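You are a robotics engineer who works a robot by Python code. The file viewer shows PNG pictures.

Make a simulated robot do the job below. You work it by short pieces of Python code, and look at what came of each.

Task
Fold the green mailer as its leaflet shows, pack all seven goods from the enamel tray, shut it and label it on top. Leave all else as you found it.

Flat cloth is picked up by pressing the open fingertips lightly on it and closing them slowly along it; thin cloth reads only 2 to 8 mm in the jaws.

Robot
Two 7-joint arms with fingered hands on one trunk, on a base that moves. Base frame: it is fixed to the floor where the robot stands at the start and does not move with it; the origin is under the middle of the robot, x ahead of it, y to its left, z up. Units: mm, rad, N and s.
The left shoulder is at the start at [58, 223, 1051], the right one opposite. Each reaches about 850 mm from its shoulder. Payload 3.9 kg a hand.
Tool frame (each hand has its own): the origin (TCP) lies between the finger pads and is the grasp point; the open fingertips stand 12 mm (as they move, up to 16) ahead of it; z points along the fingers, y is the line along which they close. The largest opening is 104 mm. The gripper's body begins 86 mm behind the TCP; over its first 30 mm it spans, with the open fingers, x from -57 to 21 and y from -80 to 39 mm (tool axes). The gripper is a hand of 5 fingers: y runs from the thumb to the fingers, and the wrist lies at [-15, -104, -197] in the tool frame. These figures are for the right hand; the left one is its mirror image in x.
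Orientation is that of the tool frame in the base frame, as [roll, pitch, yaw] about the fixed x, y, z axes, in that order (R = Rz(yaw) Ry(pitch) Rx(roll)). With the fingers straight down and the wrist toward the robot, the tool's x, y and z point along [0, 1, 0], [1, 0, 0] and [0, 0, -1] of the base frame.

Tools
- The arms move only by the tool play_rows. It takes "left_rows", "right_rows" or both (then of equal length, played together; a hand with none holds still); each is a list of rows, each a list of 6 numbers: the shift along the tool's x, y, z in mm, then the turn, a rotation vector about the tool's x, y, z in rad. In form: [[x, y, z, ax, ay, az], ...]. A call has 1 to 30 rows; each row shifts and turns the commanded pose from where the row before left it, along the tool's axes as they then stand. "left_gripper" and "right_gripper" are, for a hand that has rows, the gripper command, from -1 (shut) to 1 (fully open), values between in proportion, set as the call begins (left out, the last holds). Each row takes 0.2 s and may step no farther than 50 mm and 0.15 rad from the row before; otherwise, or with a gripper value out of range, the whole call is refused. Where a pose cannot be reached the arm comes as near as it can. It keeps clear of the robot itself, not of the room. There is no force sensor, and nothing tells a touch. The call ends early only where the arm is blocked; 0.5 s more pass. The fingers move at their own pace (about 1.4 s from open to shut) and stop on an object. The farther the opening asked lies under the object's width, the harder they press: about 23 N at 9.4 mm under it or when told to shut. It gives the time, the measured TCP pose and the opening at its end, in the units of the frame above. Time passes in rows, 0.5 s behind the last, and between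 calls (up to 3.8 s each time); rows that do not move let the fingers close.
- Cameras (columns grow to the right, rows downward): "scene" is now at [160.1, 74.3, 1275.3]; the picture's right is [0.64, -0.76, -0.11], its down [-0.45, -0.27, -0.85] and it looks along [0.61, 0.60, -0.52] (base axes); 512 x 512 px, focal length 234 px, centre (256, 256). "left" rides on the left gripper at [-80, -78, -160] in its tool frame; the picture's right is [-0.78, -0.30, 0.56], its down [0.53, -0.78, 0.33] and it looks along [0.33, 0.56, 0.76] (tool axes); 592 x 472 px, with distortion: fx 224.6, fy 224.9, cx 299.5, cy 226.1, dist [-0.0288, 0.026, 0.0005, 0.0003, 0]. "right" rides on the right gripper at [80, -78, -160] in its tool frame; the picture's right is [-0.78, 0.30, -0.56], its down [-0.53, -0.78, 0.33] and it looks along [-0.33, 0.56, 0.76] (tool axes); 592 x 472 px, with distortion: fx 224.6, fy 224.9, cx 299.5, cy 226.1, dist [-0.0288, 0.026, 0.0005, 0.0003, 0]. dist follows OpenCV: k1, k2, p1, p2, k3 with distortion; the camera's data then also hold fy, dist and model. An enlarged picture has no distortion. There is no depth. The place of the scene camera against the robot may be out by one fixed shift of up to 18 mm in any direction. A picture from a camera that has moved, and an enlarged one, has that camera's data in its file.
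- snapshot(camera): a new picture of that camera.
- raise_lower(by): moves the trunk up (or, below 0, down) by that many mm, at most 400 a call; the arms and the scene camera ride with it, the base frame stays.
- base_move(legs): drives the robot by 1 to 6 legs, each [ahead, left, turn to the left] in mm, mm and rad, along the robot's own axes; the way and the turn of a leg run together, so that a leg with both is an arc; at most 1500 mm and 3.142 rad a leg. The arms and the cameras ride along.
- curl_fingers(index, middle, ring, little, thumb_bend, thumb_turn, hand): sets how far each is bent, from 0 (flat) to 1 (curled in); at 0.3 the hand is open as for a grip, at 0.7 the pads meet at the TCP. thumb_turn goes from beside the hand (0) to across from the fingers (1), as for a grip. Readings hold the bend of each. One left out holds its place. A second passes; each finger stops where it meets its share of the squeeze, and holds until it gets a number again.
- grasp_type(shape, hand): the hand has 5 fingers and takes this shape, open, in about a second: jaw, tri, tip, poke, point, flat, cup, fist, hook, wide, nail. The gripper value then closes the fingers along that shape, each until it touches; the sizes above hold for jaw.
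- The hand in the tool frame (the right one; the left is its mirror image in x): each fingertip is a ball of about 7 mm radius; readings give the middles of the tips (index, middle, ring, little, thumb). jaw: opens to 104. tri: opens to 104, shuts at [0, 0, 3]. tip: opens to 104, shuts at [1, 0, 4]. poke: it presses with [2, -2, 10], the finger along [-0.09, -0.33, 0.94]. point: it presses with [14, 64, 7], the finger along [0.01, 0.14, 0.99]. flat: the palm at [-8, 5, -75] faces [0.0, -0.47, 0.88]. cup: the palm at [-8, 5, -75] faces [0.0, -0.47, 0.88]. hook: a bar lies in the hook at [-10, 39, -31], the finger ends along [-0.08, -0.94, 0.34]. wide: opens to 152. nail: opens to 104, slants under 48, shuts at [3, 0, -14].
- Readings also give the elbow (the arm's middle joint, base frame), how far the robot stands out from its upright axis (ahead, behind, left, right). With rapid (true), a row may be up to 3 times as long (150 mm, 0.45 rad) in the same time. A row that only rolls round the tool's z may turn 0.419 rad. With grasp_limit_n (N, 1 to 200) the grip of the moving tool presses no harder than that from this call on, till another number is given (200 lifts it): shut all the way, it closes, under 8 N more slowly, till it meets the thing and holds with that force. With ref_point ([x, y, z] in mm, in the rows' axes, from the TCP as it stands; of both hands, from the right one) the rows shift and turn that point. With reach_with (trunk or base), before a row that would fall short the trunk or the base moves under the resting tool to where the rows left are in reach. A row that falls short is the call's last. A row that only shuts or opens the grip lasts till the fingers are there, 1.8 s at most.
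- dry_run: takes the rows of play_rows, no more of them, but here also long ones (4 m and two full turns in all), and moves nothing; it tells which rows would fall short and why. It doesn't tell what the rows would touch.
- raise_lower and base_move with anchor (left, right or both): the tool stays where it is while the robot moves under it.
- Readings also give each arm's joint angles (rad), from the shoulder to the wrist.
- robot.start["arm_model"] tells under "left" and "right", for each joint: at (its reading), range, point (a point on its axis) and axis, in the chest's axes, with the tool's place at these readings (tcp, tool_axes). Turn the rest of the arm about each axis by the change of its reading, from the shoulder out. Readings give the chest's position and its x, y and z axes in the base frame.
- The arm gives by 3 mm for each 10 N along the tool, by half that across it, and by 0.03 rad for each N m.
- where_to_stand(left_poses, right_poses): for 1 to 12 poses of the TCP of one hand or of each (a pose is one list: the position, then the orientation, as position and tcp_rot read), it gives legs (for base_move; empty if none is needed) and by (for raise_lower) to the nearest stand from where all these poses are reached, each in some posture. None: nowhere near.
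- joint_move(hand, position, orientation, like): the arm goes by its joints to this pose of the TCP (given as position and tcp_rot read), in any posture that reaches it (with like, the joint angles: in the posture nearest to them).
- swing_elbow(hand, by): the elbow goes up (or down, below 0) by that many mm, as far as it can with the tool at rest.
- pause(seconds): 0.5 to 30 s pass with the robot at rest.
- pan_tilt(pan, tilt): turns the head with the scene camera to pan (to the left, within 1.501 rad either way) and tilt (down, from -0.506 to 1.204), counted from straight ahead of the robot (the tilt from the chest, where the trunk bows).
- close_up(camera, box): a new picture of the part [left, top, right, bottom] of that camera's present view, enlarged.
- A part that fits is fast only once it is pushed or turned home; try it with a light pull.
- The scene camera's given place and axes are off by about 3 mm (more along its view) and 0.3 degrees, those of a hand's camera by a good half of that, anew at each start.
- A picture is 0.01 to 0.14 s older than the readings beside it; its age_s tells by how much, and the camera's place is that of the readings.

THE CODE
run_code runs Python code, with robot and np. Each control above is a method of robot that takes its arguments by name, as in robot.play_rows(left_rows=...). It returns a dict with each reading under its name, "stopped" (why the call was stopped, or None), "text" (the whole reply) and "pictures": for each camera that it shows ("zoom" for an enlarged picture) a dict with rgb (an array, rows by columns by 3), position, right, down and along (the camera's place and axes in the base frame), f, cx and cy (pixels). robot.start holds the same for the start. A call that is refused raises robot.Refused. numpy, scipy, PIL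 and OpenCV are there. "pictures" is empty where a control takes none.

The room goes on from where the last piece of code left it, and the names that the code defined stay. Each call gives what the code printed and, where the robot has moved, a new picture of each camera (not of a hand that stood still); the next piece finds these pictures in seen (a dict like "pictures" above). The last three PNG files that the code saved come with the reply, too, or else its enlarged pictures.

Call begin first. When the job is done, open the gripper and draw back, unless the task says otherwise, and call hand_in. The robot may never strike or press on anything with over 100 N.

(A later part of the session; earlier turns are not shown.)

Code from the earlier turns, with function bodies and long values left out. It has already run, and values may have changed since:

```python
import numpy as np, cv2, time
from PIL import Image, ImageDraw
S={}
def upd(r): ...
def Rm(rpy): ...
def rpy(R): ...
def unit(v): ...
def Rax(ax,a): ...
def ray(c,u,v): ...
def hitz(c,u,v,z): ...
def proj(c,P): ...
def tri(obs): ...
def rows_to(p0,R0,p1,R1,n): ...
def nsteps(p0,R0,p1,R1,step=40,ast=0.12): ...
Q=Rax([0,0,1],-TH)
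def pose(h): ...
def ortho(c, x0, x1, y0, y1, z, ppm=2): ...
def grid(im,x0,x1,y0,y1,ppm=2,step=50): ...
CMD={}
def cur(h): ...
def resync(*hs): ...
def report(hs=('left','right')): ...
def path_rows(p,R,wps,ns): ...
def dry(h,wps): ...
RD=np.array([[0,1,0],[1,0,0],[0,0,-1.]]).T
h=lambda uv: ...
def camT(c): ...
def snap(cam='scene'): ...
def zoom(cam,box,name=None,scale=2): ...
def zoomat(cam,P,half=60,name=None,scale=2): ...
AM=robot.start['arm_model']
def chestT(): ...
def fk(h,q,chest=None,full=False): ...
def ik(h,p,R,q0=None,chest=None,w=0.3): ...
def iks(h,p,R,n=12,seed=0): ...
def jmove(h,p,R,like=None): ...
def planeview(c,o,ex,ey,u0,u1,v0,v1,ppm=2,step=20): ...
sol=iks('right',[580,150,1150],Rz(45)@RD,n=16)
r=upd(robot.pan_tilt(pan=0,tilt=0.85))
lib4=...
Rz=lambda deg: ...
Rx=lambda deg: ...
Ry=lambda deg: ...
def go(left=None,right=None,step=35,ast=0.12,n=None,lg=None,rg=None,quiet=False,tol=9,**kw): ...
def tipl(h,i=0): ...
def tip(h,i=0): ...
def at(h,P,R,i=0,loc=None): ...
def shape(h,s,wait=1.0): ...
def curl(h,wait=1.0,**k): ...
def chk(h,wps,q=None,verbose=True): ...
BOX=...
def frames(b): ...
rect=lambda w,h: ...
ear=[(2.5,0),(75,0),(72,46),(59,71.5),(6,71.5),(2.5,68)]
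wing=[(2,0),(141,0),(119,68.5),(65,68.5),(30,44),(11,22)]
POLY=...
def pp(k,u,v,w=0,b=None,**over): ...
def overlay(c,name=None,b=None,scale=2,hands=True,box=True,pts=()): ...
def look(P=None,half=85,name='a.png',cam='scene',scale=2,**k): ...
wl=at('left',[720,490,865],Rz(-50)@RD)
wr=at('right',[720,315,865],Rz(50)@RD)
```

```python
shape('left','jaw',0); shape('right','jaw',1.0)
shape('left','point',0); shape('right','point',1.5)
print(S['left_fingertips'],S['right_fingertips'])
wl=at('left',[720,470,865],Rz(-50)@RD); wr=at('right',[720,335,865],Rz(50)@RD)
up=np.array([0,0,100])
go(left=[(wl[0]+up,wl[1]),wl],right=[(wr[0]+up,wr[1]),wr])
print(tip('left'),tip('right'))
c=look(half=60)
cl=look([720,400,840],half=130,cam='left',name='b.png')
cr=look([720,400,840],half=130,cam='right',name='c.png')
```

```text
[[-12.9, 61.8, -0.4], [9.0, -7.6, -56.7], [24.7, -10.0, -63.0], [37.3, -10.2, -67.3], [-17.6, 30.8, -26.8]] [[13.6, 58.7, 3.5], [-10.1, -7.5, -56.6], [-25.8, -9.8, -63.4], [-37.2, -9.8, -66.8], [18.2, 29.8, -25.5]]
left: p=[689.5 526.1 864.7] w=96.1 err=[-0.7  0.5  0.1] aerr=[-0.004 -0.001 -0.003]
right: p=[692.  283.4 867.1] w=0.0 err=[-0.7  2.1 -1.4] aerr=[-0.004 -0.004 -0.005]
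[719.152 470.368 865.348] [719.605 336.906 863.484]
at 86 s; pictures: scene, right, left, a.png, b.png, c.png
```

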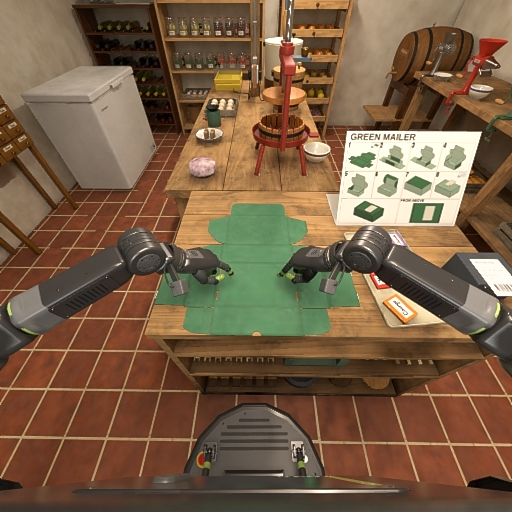

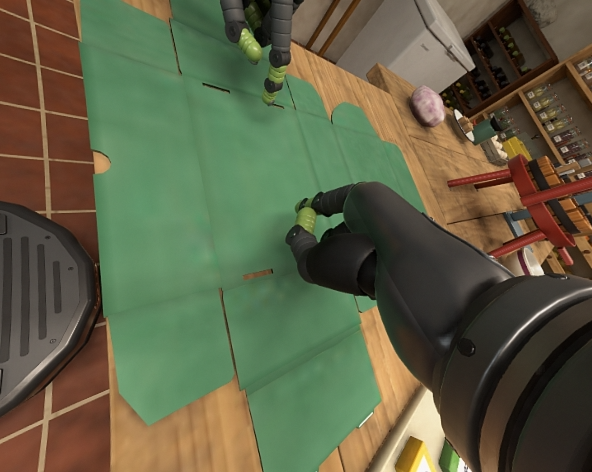

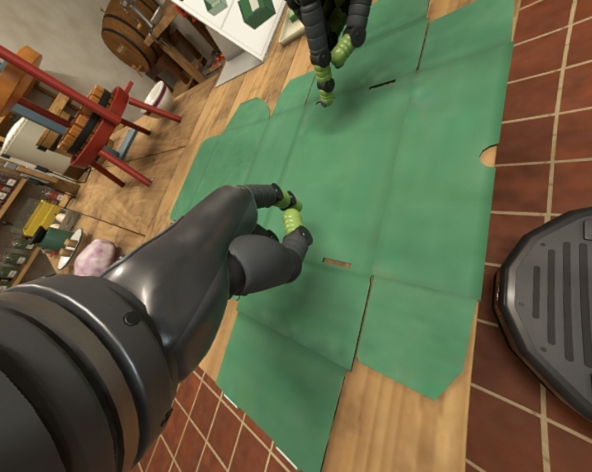

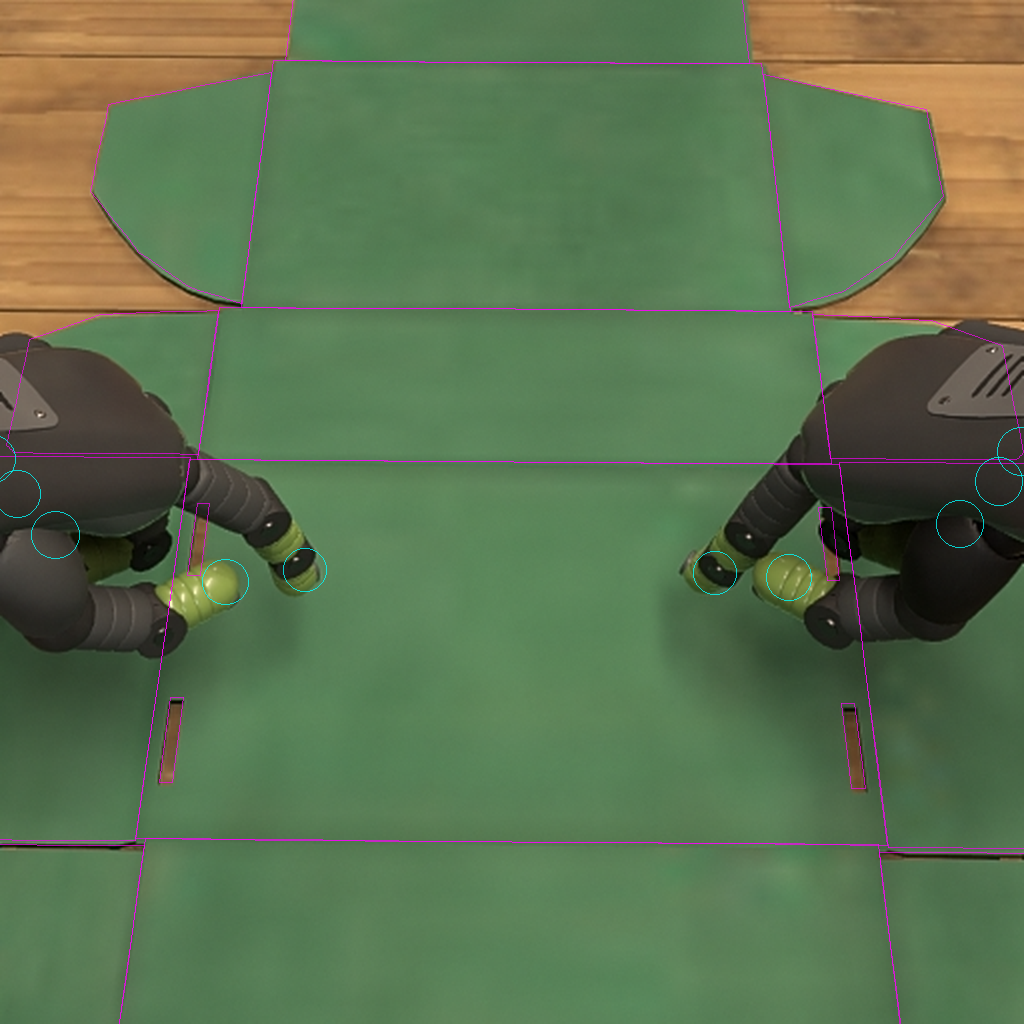

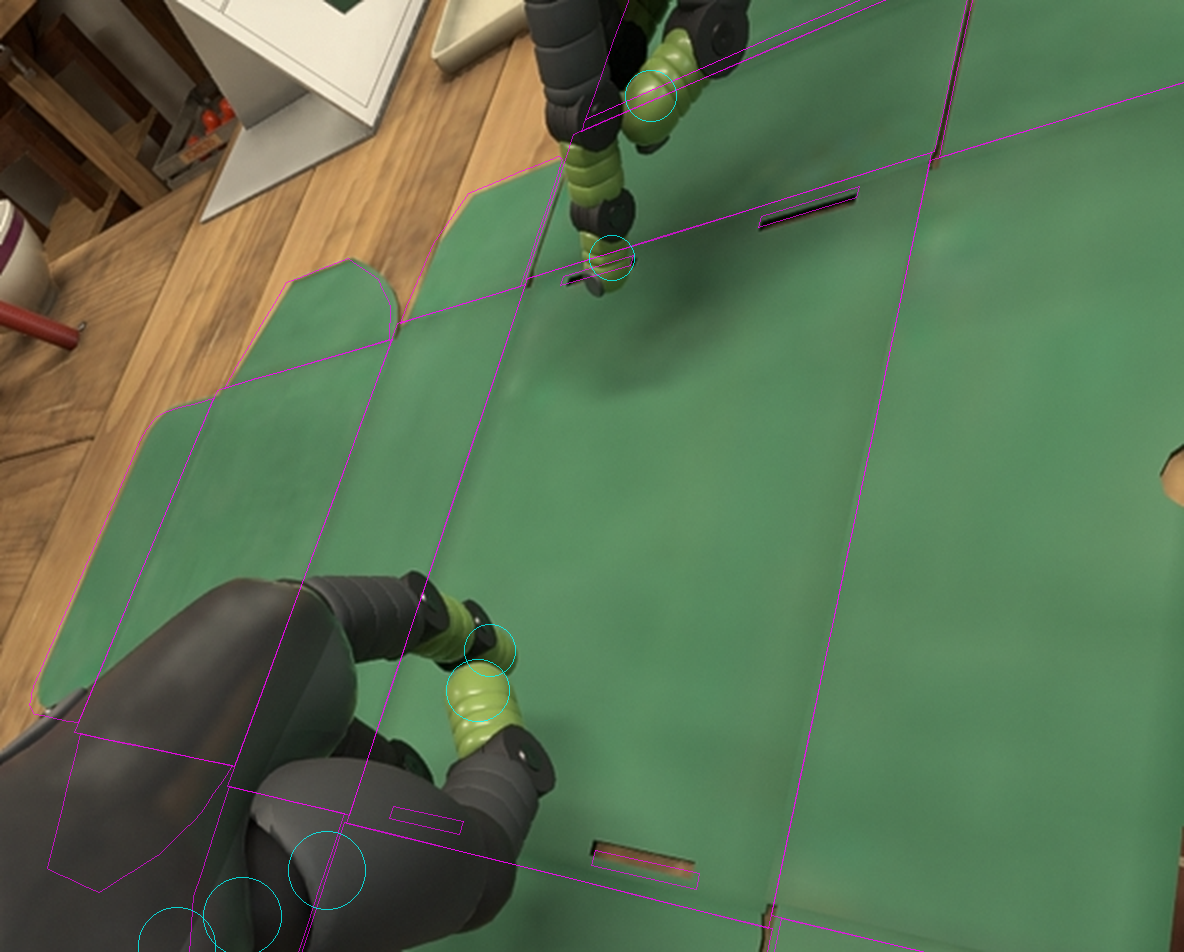

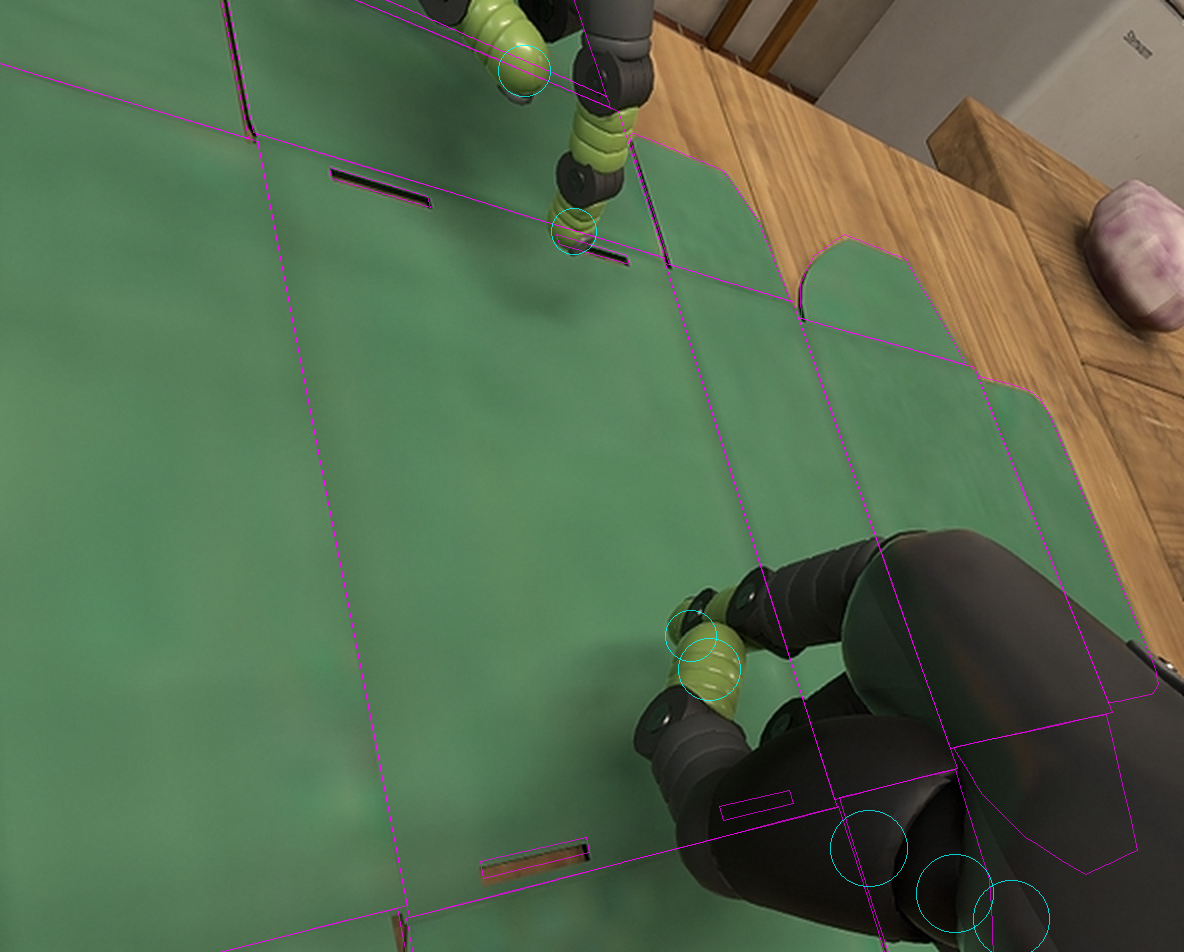

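```python
LL=tipl('left').copy(); RL=tipl('right').copy()
Rl=Rz(-50)@RD; Rr=Rz(50)@RD
for z in [842,837,835,833,831,829,827]:
    go(left=at('left',[720,470,z],Rl,loc=LL),right=at('right',[720,335,z],Rr,loc=RL),step=10,quiet=True)
    print(z,'L',tip('left').round(1),(pose('left')[0]-CMD['left'][0]).round(1),tipl('left'),'R',tip('right').round(1),(pose('right')[0]-CMD['right'][0]).round(1),tipl('right'))
cl=look([720,335,830],half=50,cam='left',name='b.png')
cr=look([720,470,830],half=50,cam='right',name='c.png')
```

```text
842 L [717.9 470.8 843.3] [-1.9  0.9  1.1] [-12.9  61.8  -0.4] R [720.1 336.6 841. ] [-0.1  1.7 -0.9] [13.6 58.7  3.5]
837 L [718.9 470.4 837.9] [-0.8  0.5  0.5] [-12.9  61.8  -0.4] R [719.7 334.8 835.2] [-0.6 -0.1 -1.7] [13.6 58.7  3.5]
835 L [717.5 470.6 836.5] [-2.3  0.8  1.2] [-12.9  61.8  -0.4] R [720.1 334.8 832.6] [-0.2 -0.  -2.3] [13.6 58.7  3.5]
833 L [718.  469.8 833.7] [-1.8 -0.1  0.4] [-12.9  61.8  -0.4] R [720.8 335.3 831. ] [ 0.5  0.4 -1.9] [13.6 58.7  3.5]
831 L [717.8 471.5 831.3] [-1.9  1.6  0. ] [-12.9  61.8  -0.4] R [721.8 334.2 830.2] [ 1.5 -0.7 -0.7] [13.6 58.7  3.5]
829 L [718.6 469.6 830.5] [-1.1 -0.3  1.2] [-12.9  61.8  -0.4] R [722.1 335.1 829.5] [1.9 0.2 0.5] [13.6 58.7  3.5]
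827 L [717.7 469.7 828.9] [-2.2 -0.2  1.4] [-12.9  61.8  -0.4] R [724.6 339.  829.8] [ 1.7  0.  -0.8] [14.3 63.6 -0.2]
at 91 s; pictures: scene, right, left, b.png, c.png
```

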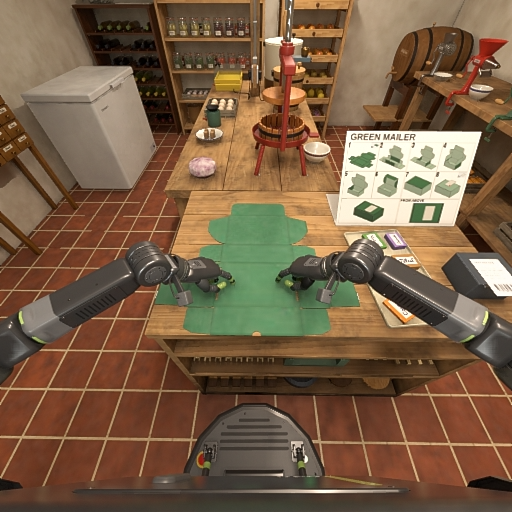

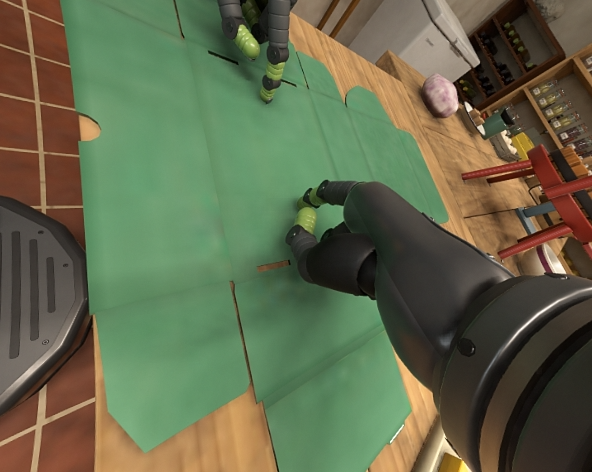

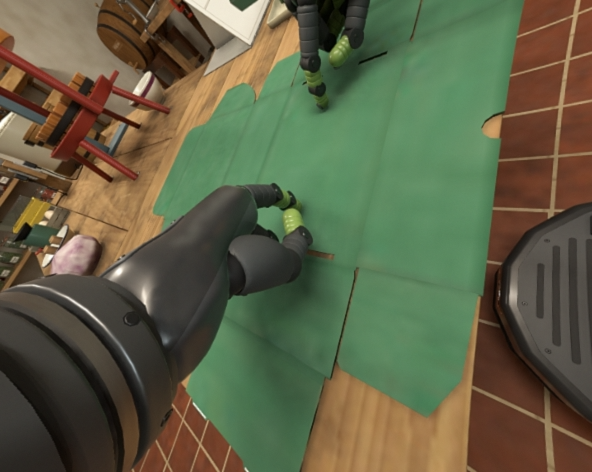

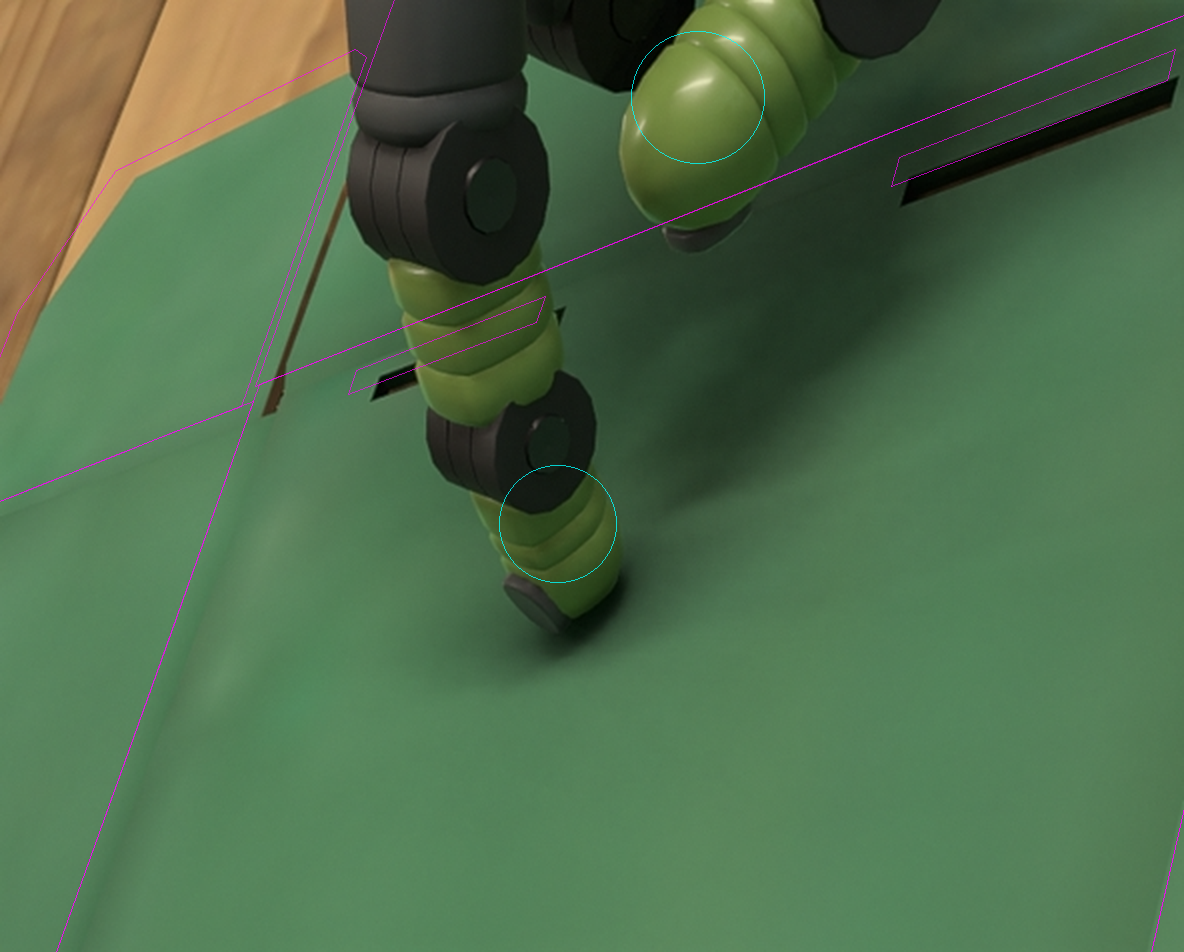

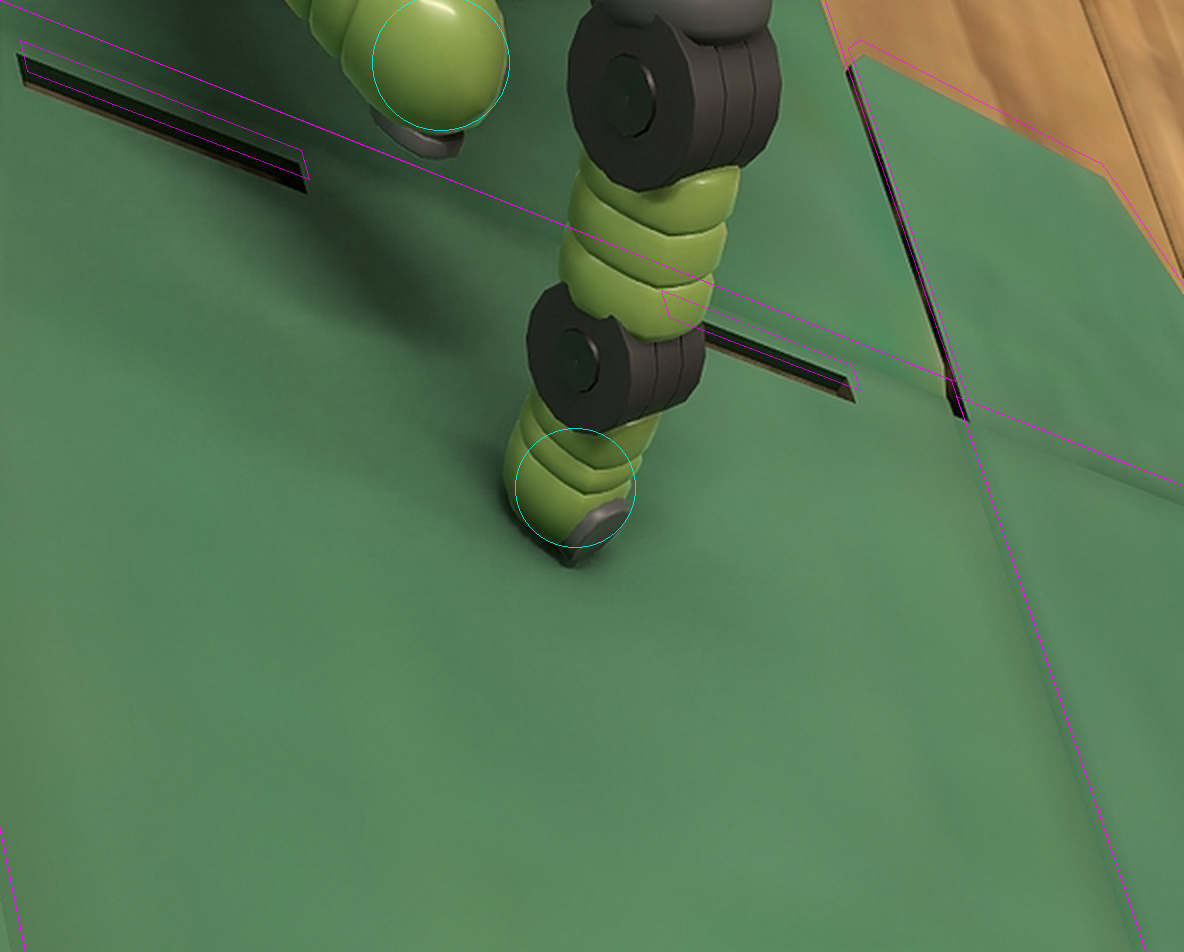

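```python
BOX['z']=821.5
def rel(left=None,right=None,**k):
    a={}
    if left is not None: a['left']=(cur('left')[0]+np.array(left,float),None)
    if right is not None: a['right']=(cur('right')[0]+np.array(right,float),None)
    return go(**a,**k)
rel(left=[0,0,-2],right=[0,0,-0.5],step=5)
rel(left=[-35,0,0],right=[-35,0,0],step=5)
print(tip('left'),tip('right'),tipl('left'),tipl('right'))
BOX['x']-=35
c=look(half=85)
```

```text
left: p=[687.6 527.  826.7] w=96.1 err=[-2.6  1.3  2.1] aerr=[-0.01   0.    -0.001]
right: p=[694.7 281.6 829.2] w=0.0 err=[ 2.   0.3 -0.8] aerr=[-0.003 -0.006 -0.003]
left: p=[654.1 525.9 827.5] w=0.2 err=[-1.   0.3  2.9] aerr=[-0.008 -0.    -0.   ]
right: p=[659.7 279.7 829.1] w=0.0 err=[ 2.  -1.6 -0.9] aerr=[-0.003 -0.006 -0.005]
[683.941 468.292 827.588] [689.914 337.466 829.315] [-14.2  63.3   0.4] [14.3 63.6 -0.2]
at 94 s; pictures: scene, right, left, a.png
```

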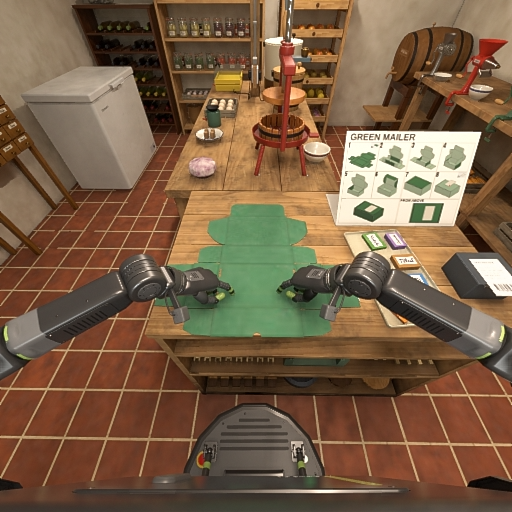

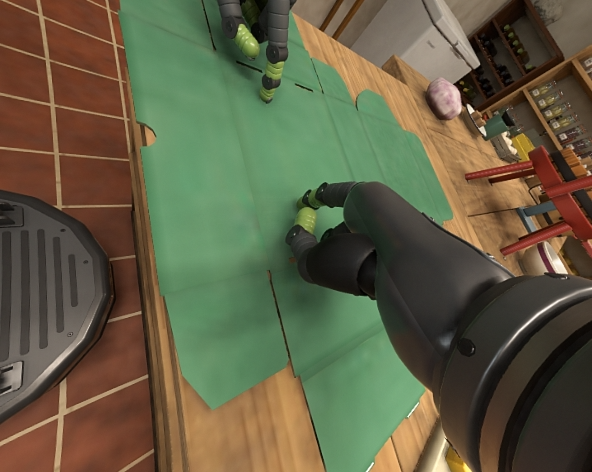

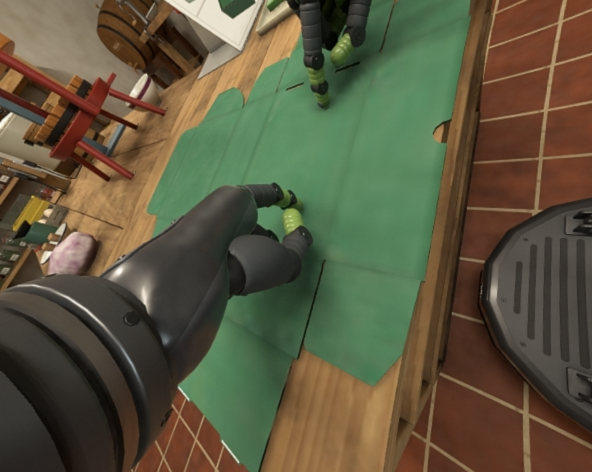

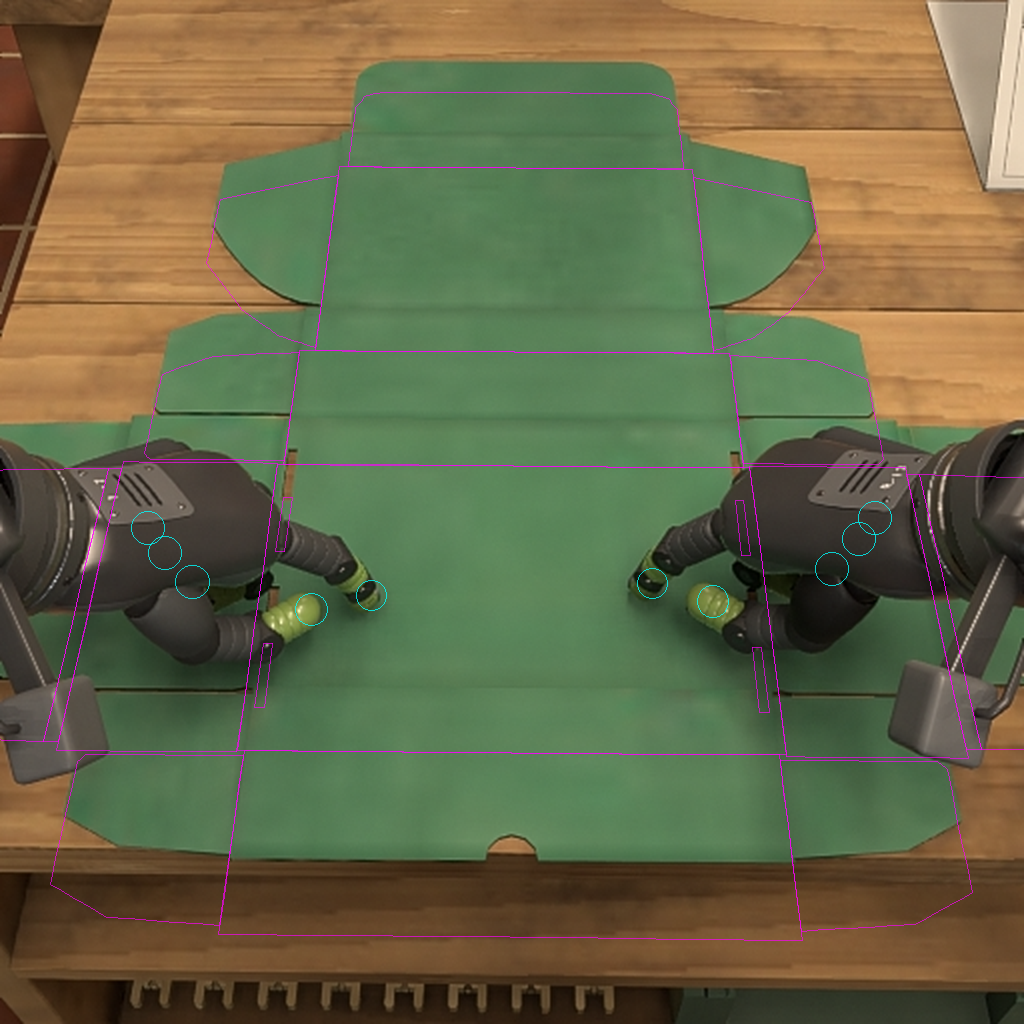

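```python
BOX['x']+=32
rel(left=[0,20,40],right=[0,-20,40])
curl('left',wait=0,index=0); curl('right',wait=1.5,index=0)
print(S['left_fingertips'],S['right_fingertips'],S['left_bend'],S['right_bend'])
c=look(half=70)
p,R=pose('right'); cl=zoomat('left',tip('right')+[0,-30,40],110); overlay(cl,'b.png')
```

```text
left: p=[653.2 546.7 866.6] w=0.2 err=[-2.   1.1  2. ] aerr=[-0.001  0.004 -0.003]
right: p=[657.5 262.1 867.4] w=96.0 err=[-0.2  0.8 -2.6] aerr=[-0.003 -0.006 -0.003]
[[-11.6, 96.1, -23.5], [9.0, -7.6, -56.7], [24.7, -10.0, -63.0], [37.3, -10.2, -67.3], [-17.6, 30.8, -26.8]] [[12.0, 96.2, -25.2], [-10.1, -7.5, -56.6], [-25.8, -9.8, -63.4], [-37.2, -9.8, -66.8], [18.2, 29.8, -25.5]] [0.0, 1.0, 1.0, 1.0, 0.99, 0.87] [0.0, 1.0, 1.0, 1.0, 0.98, 0.87]
at 99 s; pictures: scene, right, left, a.png, b.png
```

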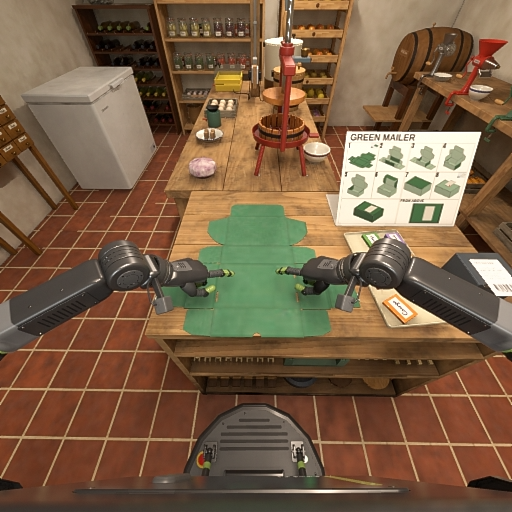

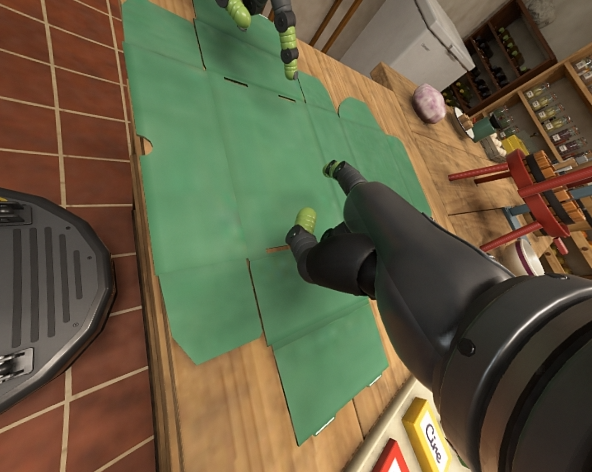

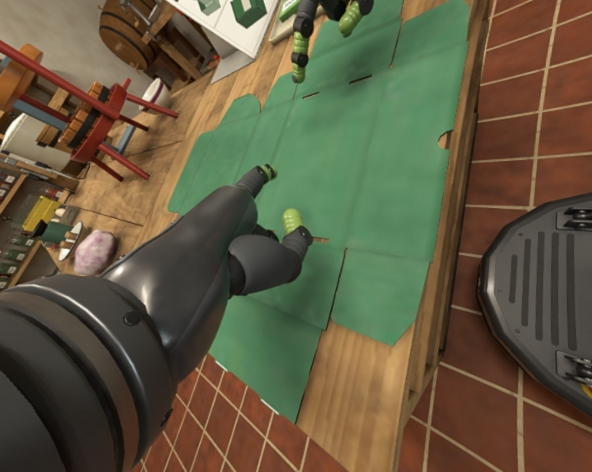

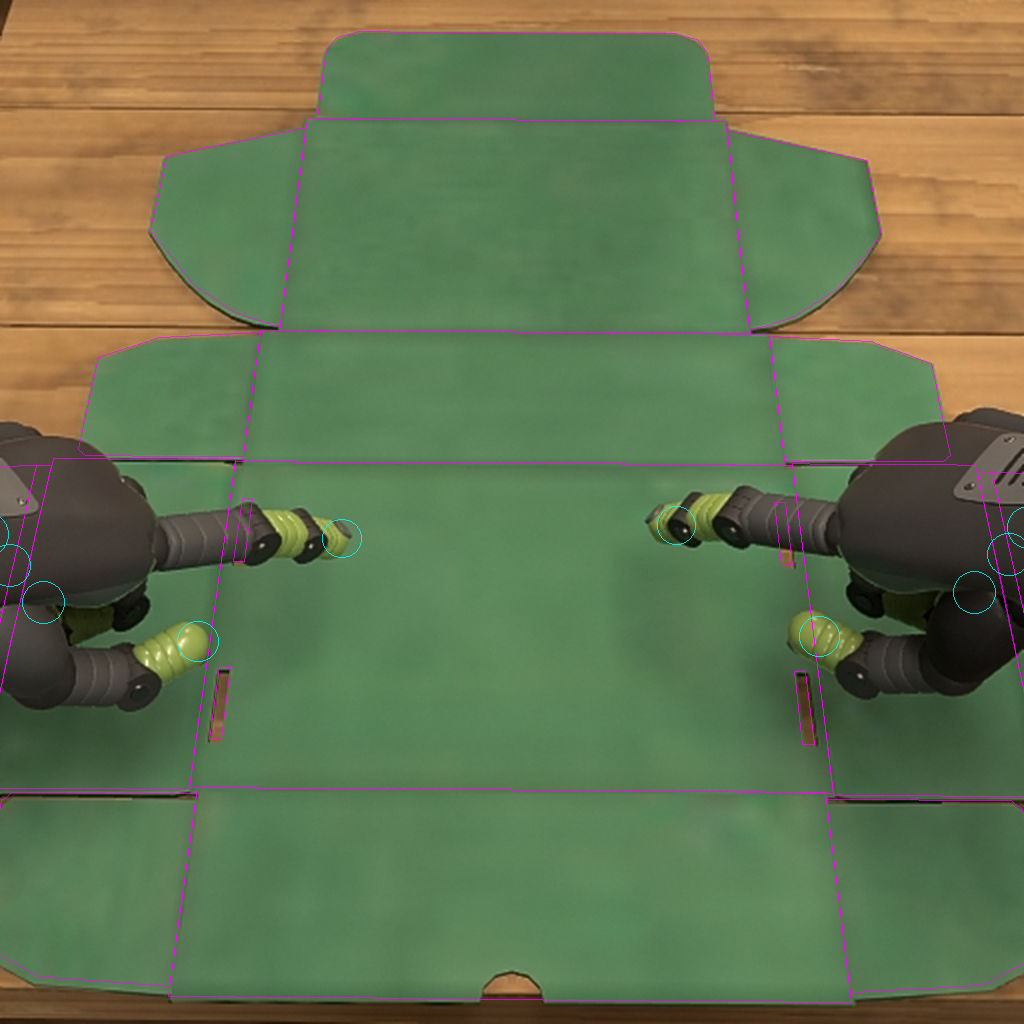

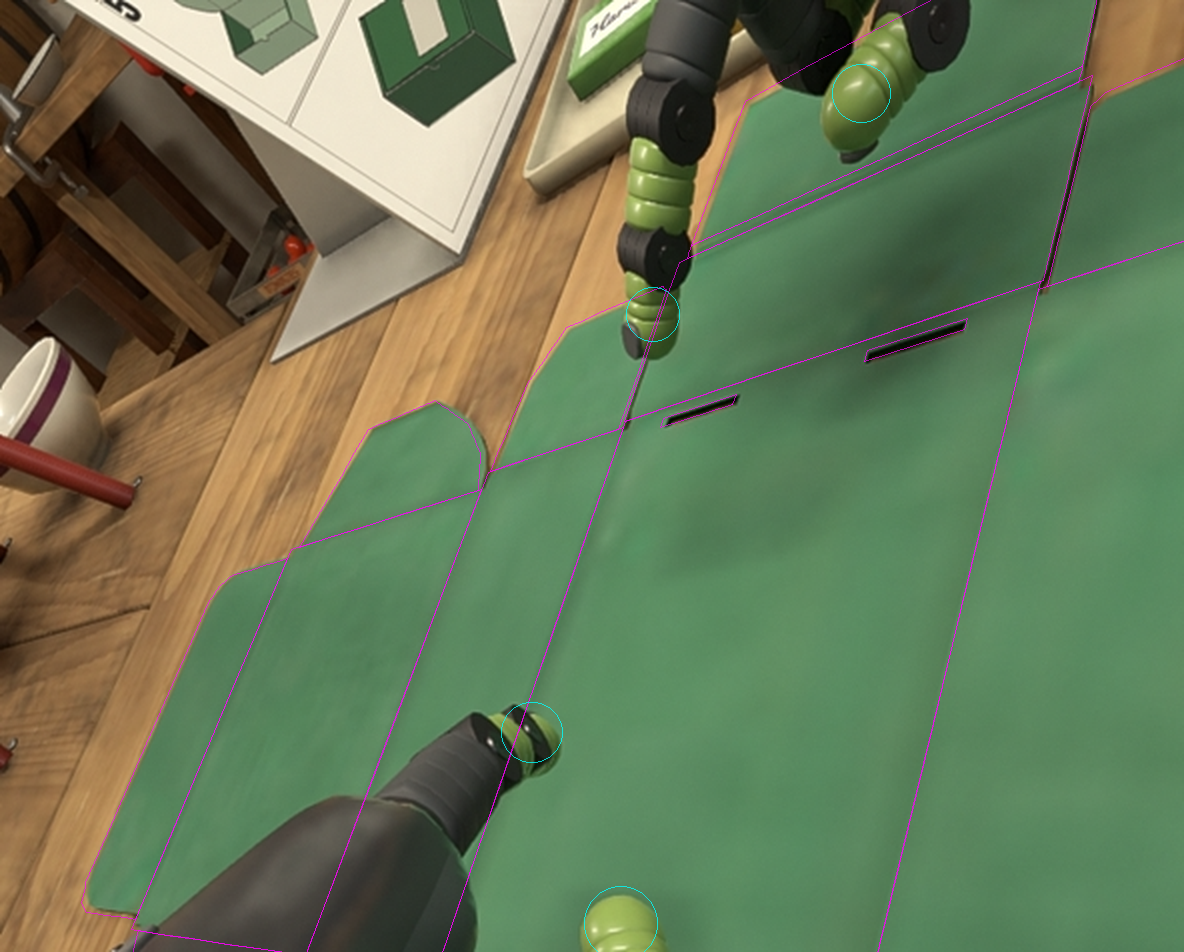

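```python
def FO(az,el,roll=0): return Rz(az)@Ry(el)@Rx(roll)@Ry(-39.1)@RD
LOC={'left':np.array([-11.8,96.,-24.]),'right':np.array([12.,98.,-21.5])}
def F_(h,P,R): return at(h,P,R,loc=LOC[h])
def FL(P,R=None): return F_('left',P,cur('left')[1] if R is None else R)
def FR(P,R=None): return F_('right',P,cur('right')[1] if R is None else R)
def ftip(h): p,R=pose(h); return p+R@LOC[h]
def ctip(h): p,R=cur(h); return p+R@LOC[h]
Rl=FO(-50,56); Rr=FO(50,56)
chk('left',[FL([740,470,830],Rl),FL([690,470,830],Rl)]);
go(left=FL([740,470,850],Rl),right=FR([740,335,850],Rr))
for z in [834,830,827,824]:
    go(left=FL([740,470,z]),right=FR([740,335,z]),step=8,quiet=True)
    print(z,'L',tip('left').round(1),(pose('left')[0]-CMD['left'][0]).round(1),tipl('left'),'R',tip('right').round(1),(pose('right')[0]-CMD['right'][0]).round(1),tipl('right'))
rel(left=[-35,0,0],right=[-35,0,0],step=5)
BOX['x']-=35
c=look(half=85)
```

```text
left [686. 553. 835.] err 0.0 [ 0.84  0.68 -1.05  1.76  1.01 -1.31  0.03] margin 0.70 elbow [ 468.  821. 1037.]
left [636. 553. 835.] err 0.0 [ 0.77  0.76 -1.06  1.95  0.96 -1.32  0.14] margin 0.56 elbow [ 444.  842. 1034.]
left: p=[686.  554.  856.2] w=50.2 err=[0.5 0.7 1.3] aerr=[ 0.001  0.002 -0.001]
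right: p=[685.  251.1 857.3] w=51.0 err=[ 0.1  0.4 -0.6] aerr=[-0.002  0.    -0.004]
834 L [737.1 471.2 834.3] [-2.8  1.1  0.8] [-11.6  96.1 -23.5] R [740.1 334.8 836.7] [ 0.2  0.4 -1.2] [ 12.   96.2 -25.2]
830 L [737.8 470.9 830.9] [-2.2  0.9  1.4] [-11.6  96.1 -23.5] R [741.8 334.9 832.8] [ 1.9  0.6 -1.3] [ 12.   96.2 -25.2]
827 L [738.3 471.  828.6] [-1.7  0.9  1.8] [-11.6  96.1 -23.5] R [740.2 335.2 829.6] [ 0.3  0.9 -1.3] [ 12.   96.2 -25.2]
824 L [739.3 470.6 827.9] [-1.9  1.7  2.8] [-11.4  97.4 -24.7] R [741.  333.2 829.9] [0.6 0.4 2.1] [ 10.8  95.6 -24.4]
left: p=[650.7 555.6 832.4] w=49.4 err=[0.2 2.3 3.5] aerr=[-0.011 -0.013  0.004]
right: p=[650.9 249.4 832.6] w=51.1 err=[ 1.  -1.3  0.7] aerr=[ 0.004 -0.008 -0.007]
at 105 s; pictures: scene, right, left, a.png
```

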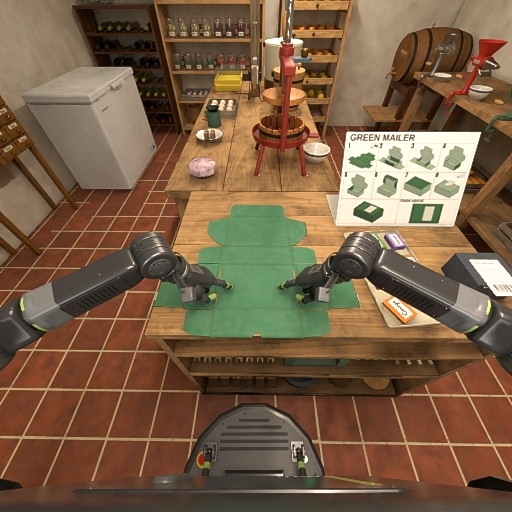

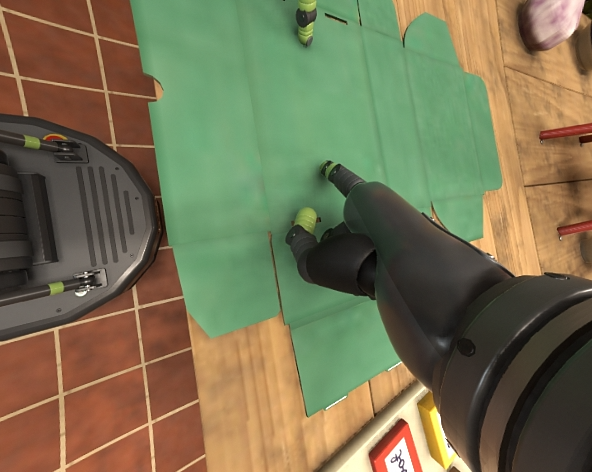

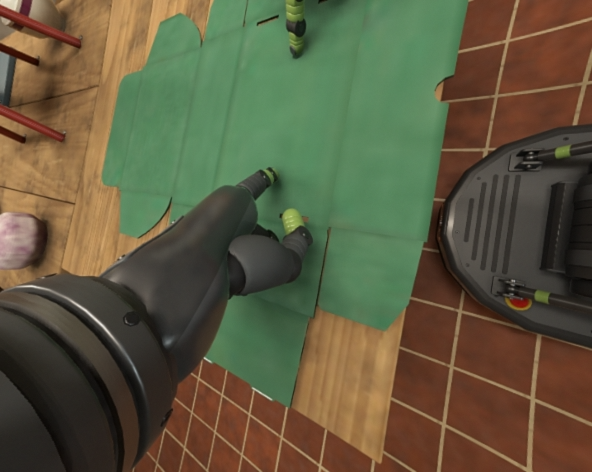

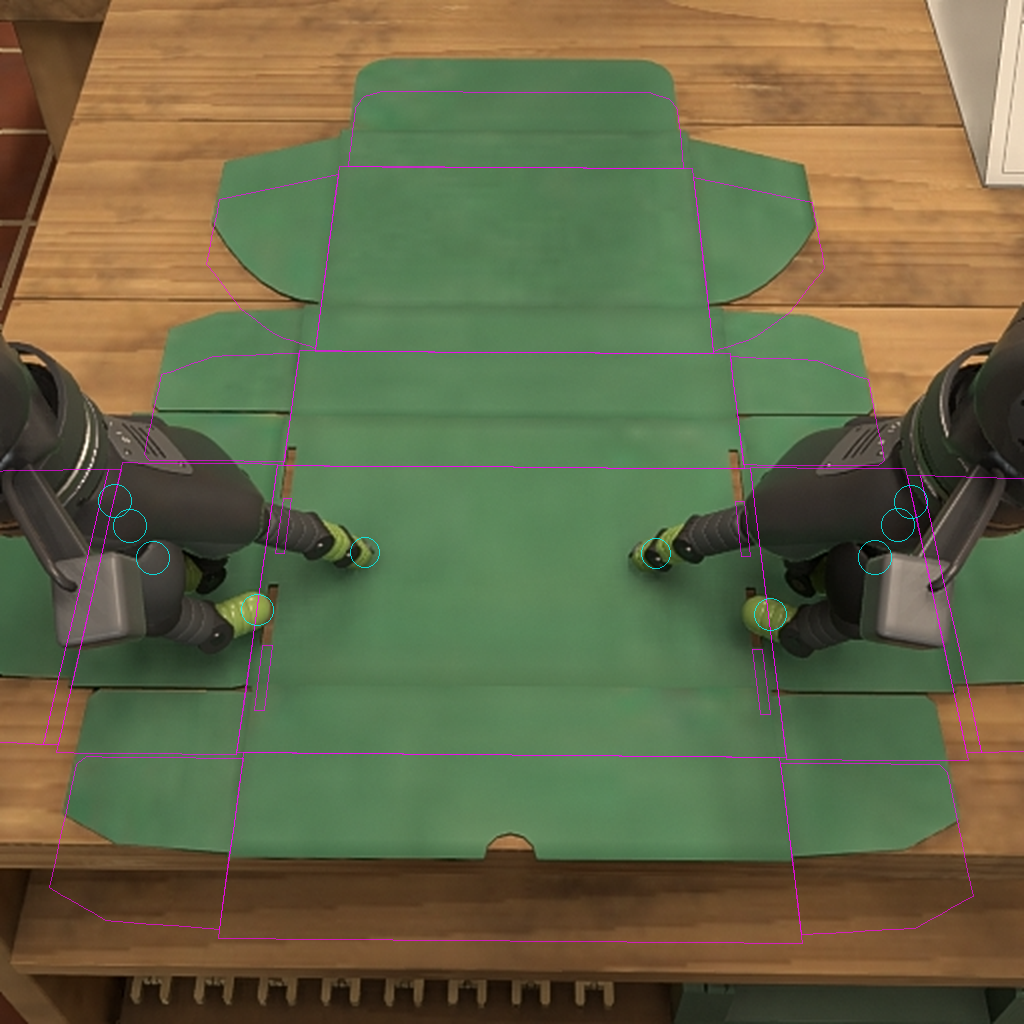

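```python
BOX['x']+=35
a=zoomat('left',ftip('right'),35); b=zoomat('right',ftip('left'),35); c=zoomat('scene',ftip('right'),35)
Image.fromarray(np.hstack([a['rgb'],b['rgb'],c['rgb'][20:492]])).save('a.png')
```

```text
Traceback (most recent call last):
  File "code23", line 4, in <module>
    Image.fromarray(np.hstack([a['rgb'],b['rgb'],c['rgb'][20:492]])).save('a.png')
                    ~~~~~~~~~^^^^^^^^^^^^^^^^^^^^^^^^^^^^^^^^^^^^^^
ValueError: all the input array dimensions except for the concatenation axis must match exactly, but along dimension 0, the array at index 0 has size 476 and the array at index 2 has size 472
at 105 s; pictures: 140_zoom.png, 142_zoom.png, 144_zoom.png
```

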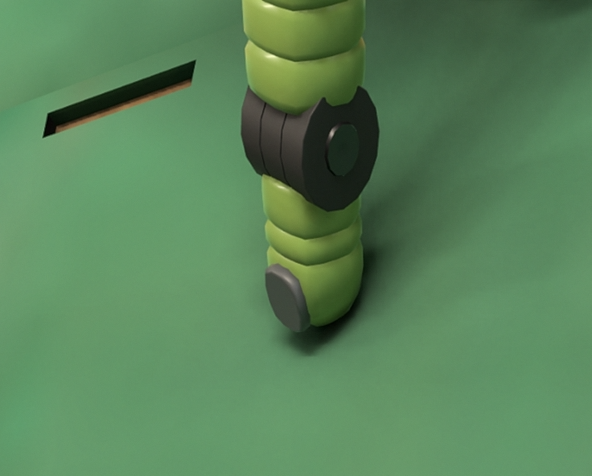

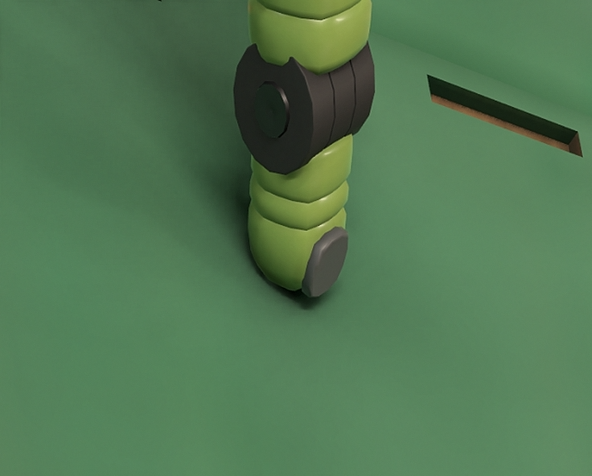

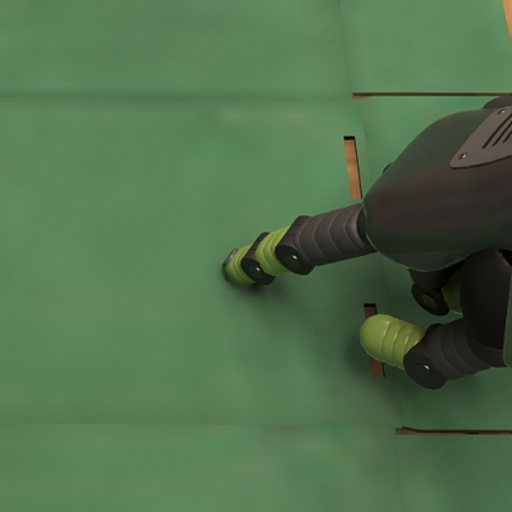

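```python
lib5 = r'''
TZ=819.7; TX=565.; TY=681.
MCP=np.array([[8,27,-80],[-11,29,-82],[-28,26,-85],[-45,20,-90.]])
def hand_spheres(h,tips=None):
    m=np.array([1,1,1.]) if h=='right' else np.array([-1,1,1.])
    tips=np.array(S[h+'_fingertips'] if tips is None else tips,float)*m
    out=[]
    def cap(name,a,b,r0,r1,n=None):
        a=np.array(a,float); b=np.array(b,float); n=n or max(2,int(np.linalg.norm(b-a)/7)+1)
        for t in np.linspace(0,1,n): out.append((name,(a+(b-a)*t)*m,r0+(r1-r0)*t))
    for i,nm in enumerate(['index','middle','ring','little']):
        a=MCP[i]; t=tips[i]; d=np.linalg.norm(t-a); l1,l2=(45,41) if i<3 else (39,36)
        if d<55: l2-=4
        u=(t-a)/d; w=np.array([0,u[2],-u[1]]); w/=np.linalg.norm(w)
        if d>=l1+l2: pip=a+u*d*l1/(l1+l2)
        else:
            x=(l1*l1-l2*l2+d*d)/(2*d); pip=a+u*x+w*np.sqrt(max(l1*l1-x*x,0))
        cap(nm+'1',a,pip,10,8.5); cap(nm+'2',pip,pip+(t-pip)*.8,8.5,7.5); out.append((nm+'T',t*m,7))
    a=np.array([8,-28,-92.]); t=tips[4]; d=np.linalg.norm(t-a); u=(t-a)/d; w=np.array([0,-u[2],u[1]]); w/=np.linalg.norm(w)
    mid=a+u*d*.55+w*np.sqrt(max(52**2-(d/2)**2,0))
    cap('thumb1',a,mid,15,12); cap('thumb2',mid,mid+(t-mid)*.8,12,9); out.append(('thumbT',t*m,8))
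    for x0,x1,y1,z1 in [(3,5,20,-86),(-15,-15,22,-88),(-33,-42,14,-92)]: cap('palm',[x0,-40,-122],[x1,y1,z1],20,16)
    cap('wrist',[-15,-60,-140],[-15,-104,-197],38,48,4)
    cap('cam',[83,-83,-167],[88,-92,-180],24,24,2); cap('cam',[20,-90,-180],[83,-90,-180],12,12,5)
    return [o[0] for o in out],np.array([o[1] for o in out]),np.array([o[2] for o in out])
def poly_dist(P,fr,poly):
    o,e,d,n=fr; q=P-o; uv=np.stack([q@e,q@d],1); w=q@n
    V=np.array(poly,float); W=np.roll(V,-1,0); E=W-V
    t=np.clip(((uv[:,None]-V)*E).sum(2)/(E*E).sum(1),0,1); dd=np.linalg.norm(uv[:,None]-V-t[...,None]*E,axis=2).min(1)
    cr=E[:,0]*(uv[:,None,1]-V[:,1])-E[:,1]*(uv[:,None,0]-V[:,0]); ins=(cr>=0).all(1)|(cr<=0).all(1)
    return np.hypot(np.where(ins,0,dd),w)
def clear(h,w,b=None,tips=None,thr=8,other=None,**over):
    p,R=w; nm,C,r=hand_spheres(h,tips); P=p+C@R.T; res={}
    dx=np.maximum(TX-P[:,0],0); dy=np.maximum(P[:,1]-TY,0); dz=np.maximum(P[:,2]-TZ,0)
    D={'table':np.sqrt(dx**2+dy**2+dz**2)-r}
    Fm=frames(dict(b or BOX,**over))
    for k in POLY:
        if max(abs(Fm[k][3][2]),0)>0.995 and Fm[k][0][2]<TZ+6: continue
        D[k]=poly_dist(P,Fm[k],POLY[k])-r
    if other is not None:
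        oh='left' if h=='right' else 'right'; n2,C2,r2=hand_spheres(oh); P2=other[0]+C2@other[1].T
        D['hand']=(np.linalg.norm(P[:,None]-P2,axis=2)-r2).min(1)-r
    for k,d in D.items():
        for i in np.where(d<thr)[0]:
            key=k+':'+nm[i]; res[key]=min(res.get(key,99),round(float(d[i]),1))
    return res
def draw_hand(im,c,h,scale=2):
    d=ImageDraw.Draw(im,'RGBA'); p,R=pose(h); nm,C,r=hand_spheres(h); P=p+C@R.T
    for x,rr in zip(P,r):
        z=(x-c['position'])@c['along']
        if z>30:
            u,v=(proj(c,x)[0]+.5)*scale-.5; q=rr*c['f']/z*scale; d.ellipse([u-q,v-q,u+q,v+q],outline=(0,255,255,90))
    return im
'''
open('/workdir/lib5.py','w').write(lib5); exec(lib5)
c=zoomat('scene',[700,400,900],110); im=overlay(c); draw_hand(im,c,'left'); draw_hand(im,c,'right'); im.save('a.png')
hold=FL([735,450,825],FO(-95,60)); chk('left',hold); print(clear('left',hold,F=140))
for az,el,ro in [(40,10,90),(50,10,70),(40,10,-90)]:
    w=FR([555,350,805],FO(az,el,ro)); chk('right',w); print(clear('right',w), w[1][:,0])
```

```text
left [755. 547. 837.] err 0.0 [ 1.03  0.44 -1.1   1.26  1.27 -1.44 -0.98] margin 0.56 elbow [ 529.  752. 1059.]
{'table:index2': 4.5, 'table:indexT': -2.4}
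right [456. 369. 804.] err 0.0 [ 0.03  0.92 -1.3   1.92  1.02  0.47  0.98] margin 0.60 elbow [275. -66. 996.]
{'table:indexT': 4.3} [0.133 0.112 0.985]
right [458. 343. 778.] err 0.0 [ 0.32  1.01 -1.53  1.88  0.84  0.43  0.93] margin 0.64 elbow [ 324.  -84. 1027.]
{'table:indexT': 4.5} [-0.157  0.345  0.925]
right [560. 252. 828.] err 0.0 [ 0.46  0.97 -1.8   2.12 -1.32 -1.1   0.37] margin 0.39 elbow [ 349.  -75. 1025.]
{'table:indexT': 7.3} [-0.133 -0.112 -0.985]
at 105 s; pictures: a.png
```

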